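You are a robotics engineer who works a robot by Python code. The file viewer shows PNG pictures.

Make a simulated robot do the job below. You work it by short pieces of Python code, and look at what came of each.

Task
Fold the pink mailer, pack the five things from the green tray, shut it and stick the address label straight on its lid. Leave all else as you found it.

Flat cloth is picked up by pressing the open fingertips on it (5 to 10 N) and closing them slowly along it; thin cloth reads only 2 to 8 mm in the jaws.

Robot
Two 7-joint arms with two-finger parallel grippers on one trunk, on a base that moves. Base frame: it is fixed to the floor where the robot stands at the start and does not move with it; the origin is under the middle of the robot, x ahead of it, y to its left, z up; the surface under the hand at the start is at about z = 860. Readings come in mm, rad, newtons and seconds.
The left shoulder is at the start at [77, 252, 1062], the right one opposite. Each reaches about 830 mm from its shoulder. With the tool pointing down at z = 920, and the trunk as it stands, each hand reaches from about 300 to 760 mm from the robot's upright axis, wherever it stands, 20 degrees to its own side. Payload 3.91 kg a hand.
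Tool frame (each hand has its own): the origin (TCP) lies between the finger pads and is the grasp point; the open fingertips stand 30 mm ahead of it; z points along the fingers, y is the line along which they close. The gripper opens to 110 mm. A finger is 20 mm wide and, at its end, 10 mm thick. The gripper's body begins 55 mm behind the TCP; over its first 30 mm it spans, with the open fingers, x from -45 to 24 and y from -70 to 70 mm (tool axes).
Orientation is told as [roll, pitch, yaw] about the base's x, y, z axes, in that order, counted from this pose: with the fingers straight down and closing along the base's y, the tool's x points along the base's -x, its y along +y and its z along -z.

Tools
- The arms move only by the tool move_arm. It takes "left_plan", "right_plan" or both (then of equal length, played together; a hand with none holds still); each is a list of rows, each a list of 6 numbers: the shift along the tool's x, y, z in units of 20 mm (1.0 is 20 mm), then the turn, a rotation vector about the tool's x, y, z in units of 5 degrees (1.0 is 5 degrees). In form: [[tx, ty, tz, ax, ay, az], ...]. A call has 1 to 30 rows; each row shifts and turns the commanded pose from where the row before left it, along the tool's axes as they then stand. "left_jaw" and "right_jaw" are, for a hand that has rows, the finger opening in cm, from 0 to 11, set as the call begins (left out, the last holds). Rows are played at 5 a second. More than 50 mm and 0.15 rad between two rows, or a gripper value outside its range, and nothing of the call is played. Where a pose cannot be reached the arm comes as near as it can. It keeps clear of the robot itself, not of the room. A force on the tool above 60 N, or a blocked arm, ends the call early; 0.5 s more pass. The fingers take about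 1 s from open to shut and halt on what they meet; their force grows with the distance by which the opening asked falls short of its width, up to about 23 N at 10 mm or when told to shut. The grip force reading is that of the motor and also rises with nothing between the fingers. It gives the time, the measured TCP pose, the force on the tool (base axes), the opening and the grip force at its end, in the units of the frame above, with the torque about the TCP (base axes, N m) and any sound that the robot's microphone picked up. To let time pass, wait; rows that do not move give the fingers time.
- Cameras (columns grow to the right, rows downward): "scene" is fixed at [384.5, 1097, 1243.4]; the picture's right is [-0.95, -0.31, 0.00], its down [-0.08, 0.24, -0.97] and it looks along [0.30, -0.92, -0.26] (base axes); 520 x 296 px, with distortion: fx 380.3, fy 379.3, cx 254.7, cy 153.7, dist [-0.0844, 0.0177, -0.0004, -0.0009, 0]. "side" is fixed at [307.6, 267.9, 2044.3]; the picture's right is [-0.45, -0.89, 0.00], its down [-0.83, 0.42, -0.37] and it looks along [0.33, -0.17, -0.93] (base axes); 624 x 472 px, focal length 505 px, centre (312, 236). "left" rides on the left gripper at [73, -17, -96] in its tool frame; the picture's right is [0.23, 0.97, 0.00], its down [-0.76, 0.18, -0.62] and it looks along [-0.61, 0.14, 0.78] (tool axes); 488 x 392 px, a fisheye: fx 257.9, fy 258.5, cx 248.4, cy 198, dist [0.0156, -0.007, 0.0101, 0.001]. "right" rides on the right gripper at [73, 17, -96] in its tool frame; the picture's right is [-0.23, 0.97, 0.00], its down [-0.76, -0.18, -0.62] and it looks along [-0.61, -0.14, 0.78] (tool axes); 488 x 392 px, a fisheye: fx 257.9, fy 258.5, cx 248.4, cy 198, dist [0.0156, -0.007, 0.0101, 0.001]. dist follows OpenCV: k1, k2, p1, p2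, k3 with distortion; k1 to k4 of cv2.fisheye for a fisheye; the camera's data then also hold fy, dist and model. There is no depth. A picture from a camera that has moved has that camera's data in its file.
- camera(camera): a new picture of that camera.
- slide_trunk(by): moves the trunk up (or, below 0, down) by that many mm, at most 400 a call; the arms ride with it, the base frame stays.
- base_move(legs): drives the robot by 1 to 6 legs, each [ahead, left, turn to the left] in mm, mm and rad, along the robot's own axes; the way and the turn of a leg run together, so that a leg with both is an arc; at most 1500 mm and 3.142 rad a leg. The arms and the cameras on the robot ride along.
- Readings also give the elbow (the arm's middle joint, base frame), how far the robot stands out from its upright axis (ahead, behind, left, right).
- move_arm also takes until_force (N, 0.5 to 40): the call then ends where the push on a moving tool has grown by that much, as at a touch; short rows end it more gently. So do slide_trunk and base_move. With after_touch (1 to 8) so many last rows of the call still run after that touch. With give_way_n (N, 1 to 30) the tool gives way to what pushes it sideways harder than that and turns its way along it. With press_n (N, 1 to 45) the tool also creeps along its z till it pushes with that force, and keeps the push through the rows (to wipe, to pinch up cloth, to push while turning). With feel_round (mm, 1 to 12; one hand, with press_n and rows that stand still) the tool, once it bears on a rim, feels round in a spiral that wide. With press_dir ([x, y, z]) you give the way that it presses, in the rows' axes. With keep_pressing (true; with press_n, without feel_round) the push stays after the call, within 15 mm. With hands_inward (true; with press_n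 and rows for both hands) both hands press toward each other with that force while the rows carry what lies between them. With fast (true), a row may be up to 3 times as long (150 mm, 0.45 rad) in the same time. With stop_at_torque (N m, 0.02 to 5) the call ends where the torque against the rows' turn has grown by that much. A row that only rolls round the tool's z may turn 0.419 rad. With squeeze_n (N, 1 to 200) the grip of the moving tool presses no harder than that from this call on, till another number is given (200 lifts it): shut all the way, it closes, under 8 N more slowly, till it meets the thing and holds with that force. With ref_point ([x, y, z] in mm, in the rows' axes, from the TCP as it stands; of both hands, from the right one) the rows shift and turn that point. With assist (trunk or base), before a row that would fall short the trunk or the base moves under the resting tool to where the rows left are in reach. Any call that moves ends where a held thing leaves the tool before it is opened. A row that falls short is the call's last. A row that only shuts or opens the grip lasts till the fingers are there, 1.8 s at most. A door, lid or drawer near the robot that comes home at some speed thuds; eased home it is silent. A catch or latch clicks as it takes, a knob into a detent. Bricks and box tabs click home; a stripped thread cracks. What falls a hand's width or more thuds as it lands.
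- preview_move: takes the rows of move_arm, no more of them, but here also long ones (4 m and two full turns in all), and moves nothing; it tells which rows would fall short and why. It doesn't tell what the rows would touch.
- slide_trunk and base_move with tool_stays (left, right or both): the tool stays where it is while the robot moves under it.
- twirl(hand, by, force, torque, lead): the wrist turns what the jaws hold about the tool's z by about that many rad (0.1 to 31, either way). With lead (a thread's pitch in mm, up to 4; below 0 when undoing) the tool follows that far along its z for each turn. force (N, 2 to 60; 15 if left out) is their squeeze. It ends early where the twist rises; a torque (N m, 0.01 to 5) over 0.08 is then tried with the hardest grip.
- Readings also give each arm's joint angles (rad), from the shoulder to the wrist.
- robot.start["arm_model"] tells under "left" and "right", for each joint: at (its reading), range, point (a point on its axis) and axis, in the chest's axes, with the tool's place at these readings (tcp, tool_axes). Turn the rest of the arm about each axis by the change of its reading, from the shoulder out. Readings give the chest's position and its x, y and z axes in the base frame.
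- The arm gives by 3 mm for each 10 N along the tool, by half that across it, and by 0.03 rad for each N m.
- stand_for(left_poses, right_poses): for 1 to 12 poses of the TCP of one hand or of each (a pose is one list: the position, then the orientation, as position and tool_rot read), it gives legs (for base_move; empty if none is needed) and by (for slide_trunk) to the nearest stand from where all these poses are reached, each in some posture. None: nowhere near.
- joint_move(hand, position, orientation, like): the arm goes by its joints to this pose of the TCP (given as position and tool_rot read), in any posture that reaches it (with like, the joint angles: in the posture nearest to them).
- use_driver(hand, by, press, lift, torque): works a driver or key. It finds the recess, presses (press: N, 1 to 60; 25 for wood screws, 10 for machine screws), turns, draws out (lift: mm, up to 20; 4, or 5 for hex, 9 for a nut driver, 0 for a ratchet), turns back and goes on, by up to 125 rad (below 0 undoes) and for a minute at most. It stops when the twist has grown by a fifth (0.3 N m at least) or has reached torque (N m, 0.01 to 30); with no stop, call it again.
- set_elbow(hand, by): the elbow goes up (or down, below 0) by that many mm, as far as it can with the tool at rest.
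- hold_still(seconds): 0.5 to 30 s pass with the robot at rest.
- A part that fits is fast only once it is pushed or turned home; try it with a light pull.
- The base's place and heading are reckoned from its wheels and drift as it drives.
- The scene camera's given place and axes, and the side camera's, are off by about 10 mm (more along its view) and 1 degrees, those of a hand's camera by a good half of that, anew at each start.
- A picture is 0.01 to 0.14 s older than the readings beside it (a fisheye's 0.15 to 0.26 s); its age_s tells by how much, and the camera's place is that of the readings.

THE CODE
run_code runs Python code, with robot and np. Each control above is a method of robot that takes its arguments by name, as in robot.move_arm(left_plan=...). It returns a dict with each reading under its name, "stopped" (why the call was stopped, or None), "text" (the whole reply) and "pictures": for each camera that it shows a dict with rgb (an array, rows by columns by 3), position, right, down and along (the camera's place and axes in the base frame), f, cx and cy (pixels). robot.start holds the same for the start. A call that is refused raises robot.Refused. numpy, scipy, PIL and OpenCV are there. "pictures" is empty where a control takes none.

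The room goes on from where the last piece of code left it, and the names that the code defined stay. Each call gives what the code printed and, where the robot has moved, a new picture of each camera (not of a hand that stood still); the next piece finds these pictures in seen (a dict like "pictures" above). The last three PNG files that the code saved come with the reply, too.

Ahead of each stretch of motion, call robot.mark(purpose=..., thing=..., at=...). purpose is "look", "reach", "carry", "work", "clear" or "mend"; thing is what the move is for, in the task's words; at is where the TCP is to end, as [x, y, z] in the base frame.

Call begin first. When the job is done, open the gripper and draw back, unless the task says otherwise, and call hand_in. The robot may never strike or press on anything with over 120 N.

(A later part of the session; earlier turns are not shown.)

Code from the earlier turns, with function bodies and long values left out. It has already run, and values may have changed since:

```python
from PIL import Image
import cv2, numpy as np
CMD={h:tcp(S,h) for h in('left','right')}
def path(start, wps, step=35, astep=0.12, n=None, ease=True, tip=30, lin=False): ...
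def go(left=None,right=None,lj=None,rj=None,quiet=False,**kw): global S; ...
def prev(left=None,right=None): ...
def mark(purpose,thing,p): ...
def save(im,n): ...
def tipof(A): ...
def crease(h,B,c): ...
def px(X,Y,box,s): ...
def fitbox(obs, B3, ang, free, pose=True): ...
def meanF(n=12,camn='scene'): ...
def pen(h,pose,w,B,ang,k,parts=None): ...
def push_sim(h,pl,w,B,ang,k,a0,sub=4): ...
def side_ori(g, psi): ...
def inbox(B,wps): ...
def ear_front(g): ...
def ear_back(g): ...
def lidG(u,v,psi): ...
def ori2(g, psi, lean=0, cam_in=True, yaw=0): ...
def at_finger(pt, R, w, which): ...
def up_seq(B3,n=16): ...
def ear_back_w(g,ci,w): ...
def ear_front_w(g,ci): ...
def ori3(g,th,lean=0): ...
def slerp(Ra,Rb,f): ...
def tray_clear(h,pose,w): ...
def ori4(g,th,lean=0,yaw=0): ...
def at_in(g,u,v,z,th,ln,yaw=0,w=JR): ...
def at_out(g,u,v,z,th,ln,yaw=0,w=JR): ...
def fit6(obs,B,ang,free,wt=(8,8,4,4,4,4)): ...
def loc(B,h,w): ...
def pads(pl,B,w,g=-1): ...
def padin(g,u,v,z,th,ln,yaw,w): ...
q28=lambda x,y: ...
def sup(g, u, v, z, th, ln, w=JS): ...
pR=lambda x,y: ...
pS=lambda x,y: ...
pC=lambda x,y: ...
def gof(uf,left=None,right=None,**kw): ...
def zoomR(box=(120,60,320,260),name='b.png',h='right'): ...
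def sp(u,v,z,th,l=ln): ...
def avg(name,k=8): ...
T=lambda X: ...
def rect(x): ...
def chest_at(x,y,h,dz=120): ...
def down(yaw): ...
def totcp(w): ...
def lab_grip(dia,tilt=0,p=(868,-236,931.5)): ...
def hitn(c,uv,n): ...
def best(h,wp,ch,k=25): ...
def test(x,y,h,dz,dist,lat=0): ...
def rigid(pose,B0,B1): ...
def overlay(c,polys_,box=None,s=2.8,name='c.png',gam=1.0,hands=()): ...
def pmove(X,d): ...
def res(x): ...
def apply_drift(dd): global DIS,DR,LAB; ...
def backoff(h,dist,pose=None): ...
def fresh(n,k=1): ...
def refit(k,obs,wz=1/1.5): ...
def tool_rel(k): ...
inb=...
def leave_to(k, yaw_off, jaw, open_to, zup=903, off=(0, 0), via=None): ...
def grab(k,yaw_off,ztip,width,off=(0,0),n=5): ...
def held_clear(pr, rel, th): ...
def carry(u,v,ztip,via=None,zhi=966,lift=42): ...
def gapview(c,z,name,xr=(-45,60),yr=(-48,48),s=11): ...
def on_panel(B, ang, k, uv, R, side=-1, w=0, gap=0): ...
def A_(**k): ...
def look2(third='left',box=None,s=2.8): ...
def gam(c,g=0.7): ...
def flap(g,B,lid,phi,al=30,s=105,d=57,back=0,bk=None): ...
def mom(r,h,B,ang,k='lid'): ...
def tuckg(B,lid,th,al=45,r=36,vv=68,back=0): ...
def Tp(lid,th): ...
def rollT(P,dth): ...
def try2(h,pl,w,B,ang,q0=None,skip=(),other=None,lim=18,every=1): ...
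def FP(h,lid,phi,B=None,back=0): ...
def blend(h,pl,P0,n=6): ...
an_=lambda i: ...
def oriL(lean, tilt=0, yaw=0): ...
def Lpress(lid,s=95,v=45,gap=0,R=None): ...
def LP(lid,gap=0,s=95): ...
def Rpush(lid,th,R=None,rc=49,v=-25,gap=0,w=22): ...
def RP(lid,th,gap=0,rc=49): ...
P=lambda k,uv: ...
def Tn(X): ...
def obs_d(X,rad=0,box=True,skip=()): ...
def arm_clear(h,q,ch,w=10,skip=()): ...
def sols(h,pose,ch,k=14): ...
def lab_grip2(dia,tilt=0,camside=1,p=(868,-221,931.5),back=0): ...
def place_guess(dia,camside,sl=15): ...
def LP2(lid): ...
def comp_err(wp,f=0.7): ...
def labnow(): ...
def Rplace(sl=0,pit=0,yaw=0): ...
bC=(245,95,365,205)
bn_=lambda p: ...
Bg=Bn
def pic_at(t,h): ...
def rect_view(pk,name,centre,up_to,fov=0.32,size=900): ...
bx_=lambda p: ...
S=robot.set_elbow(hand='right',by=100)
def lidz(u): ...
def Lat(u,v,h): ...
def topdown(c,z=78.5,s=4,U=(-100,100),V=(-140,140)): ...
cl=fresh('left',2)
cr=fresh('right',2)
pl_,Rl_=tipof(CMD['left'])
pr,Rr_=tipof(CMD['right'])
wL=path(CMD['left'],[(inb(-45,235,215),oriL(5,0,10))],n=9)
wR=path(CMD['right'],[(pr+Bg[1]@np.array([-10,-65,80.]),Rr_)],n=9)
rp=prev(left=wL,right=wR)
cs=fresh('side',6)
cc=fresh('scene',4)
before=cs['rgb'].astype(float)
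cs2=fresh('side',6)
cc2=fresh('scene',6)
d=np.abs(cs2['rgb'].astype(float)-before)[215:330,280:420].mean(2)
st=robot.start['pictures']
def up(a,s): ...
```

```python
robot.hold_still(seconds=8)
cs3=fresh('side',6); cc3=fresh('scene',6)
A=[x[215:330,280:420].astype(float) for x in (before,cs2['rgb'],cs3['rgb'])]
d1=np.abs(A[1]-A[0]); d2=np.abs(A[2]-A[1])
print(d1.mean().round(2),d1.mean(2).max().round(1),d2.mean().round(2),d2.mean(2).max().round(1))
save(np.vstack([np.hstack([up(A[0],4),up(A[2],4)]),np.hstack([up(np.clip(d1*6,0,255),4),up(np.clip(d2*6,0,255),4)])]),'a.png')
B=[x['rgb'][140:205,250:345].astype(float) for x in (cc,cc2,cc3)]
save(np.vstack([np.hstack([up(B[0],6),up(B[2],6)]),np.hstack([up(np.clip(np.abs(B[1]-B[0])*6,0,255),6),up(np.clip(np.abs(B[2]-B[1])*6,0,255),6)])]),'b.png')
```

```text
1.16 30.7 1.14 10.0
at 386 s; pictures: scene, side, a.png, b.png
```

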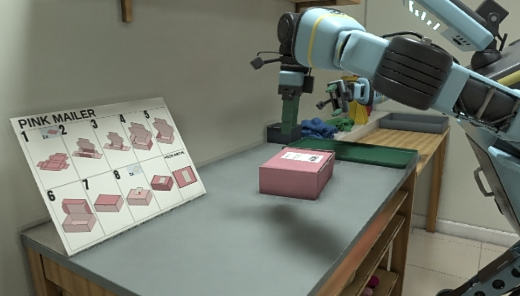

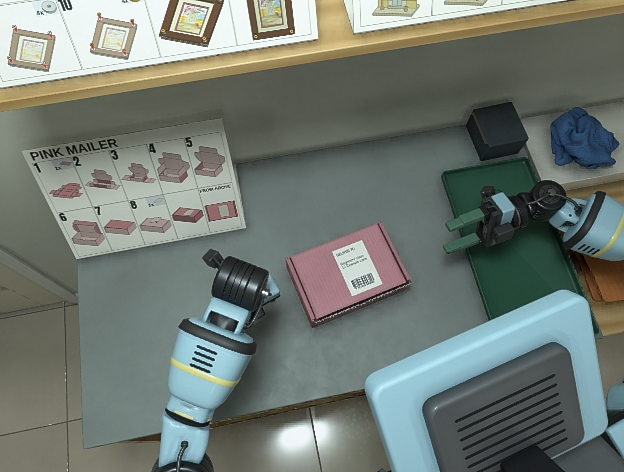

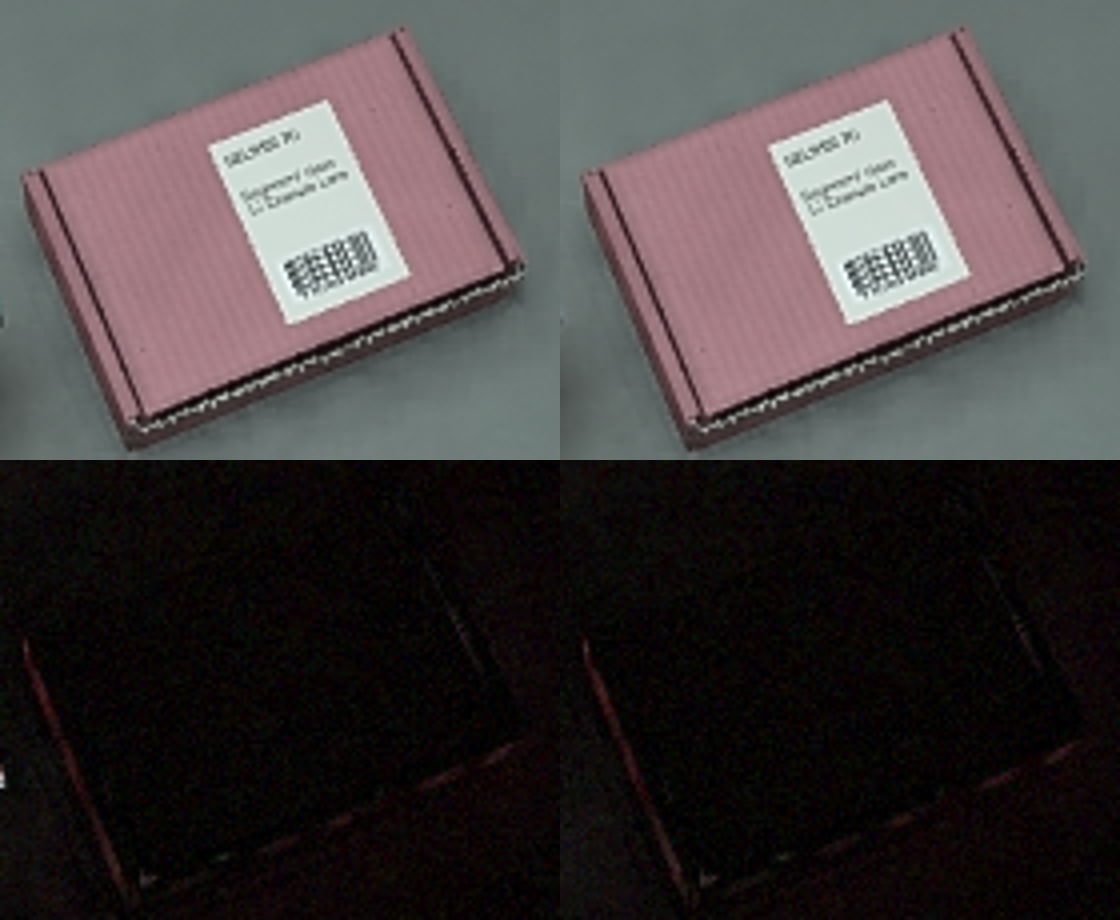

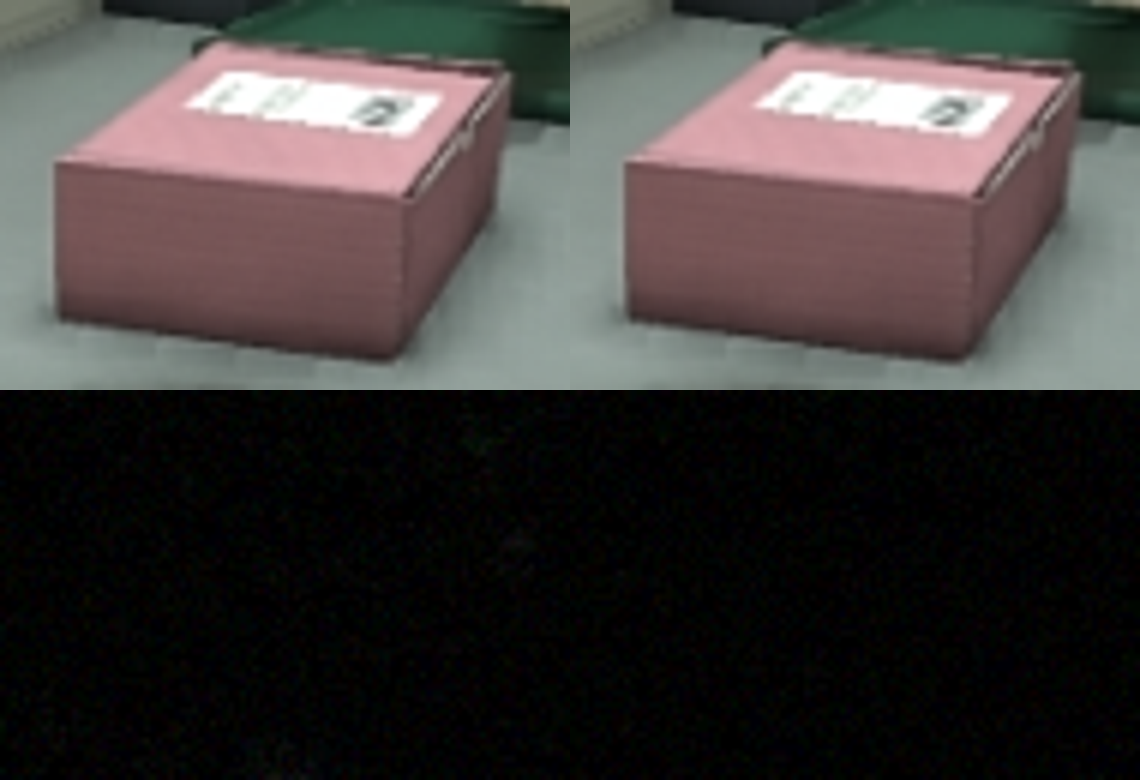

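Request:
hand_in()

```text
Handed in.
```

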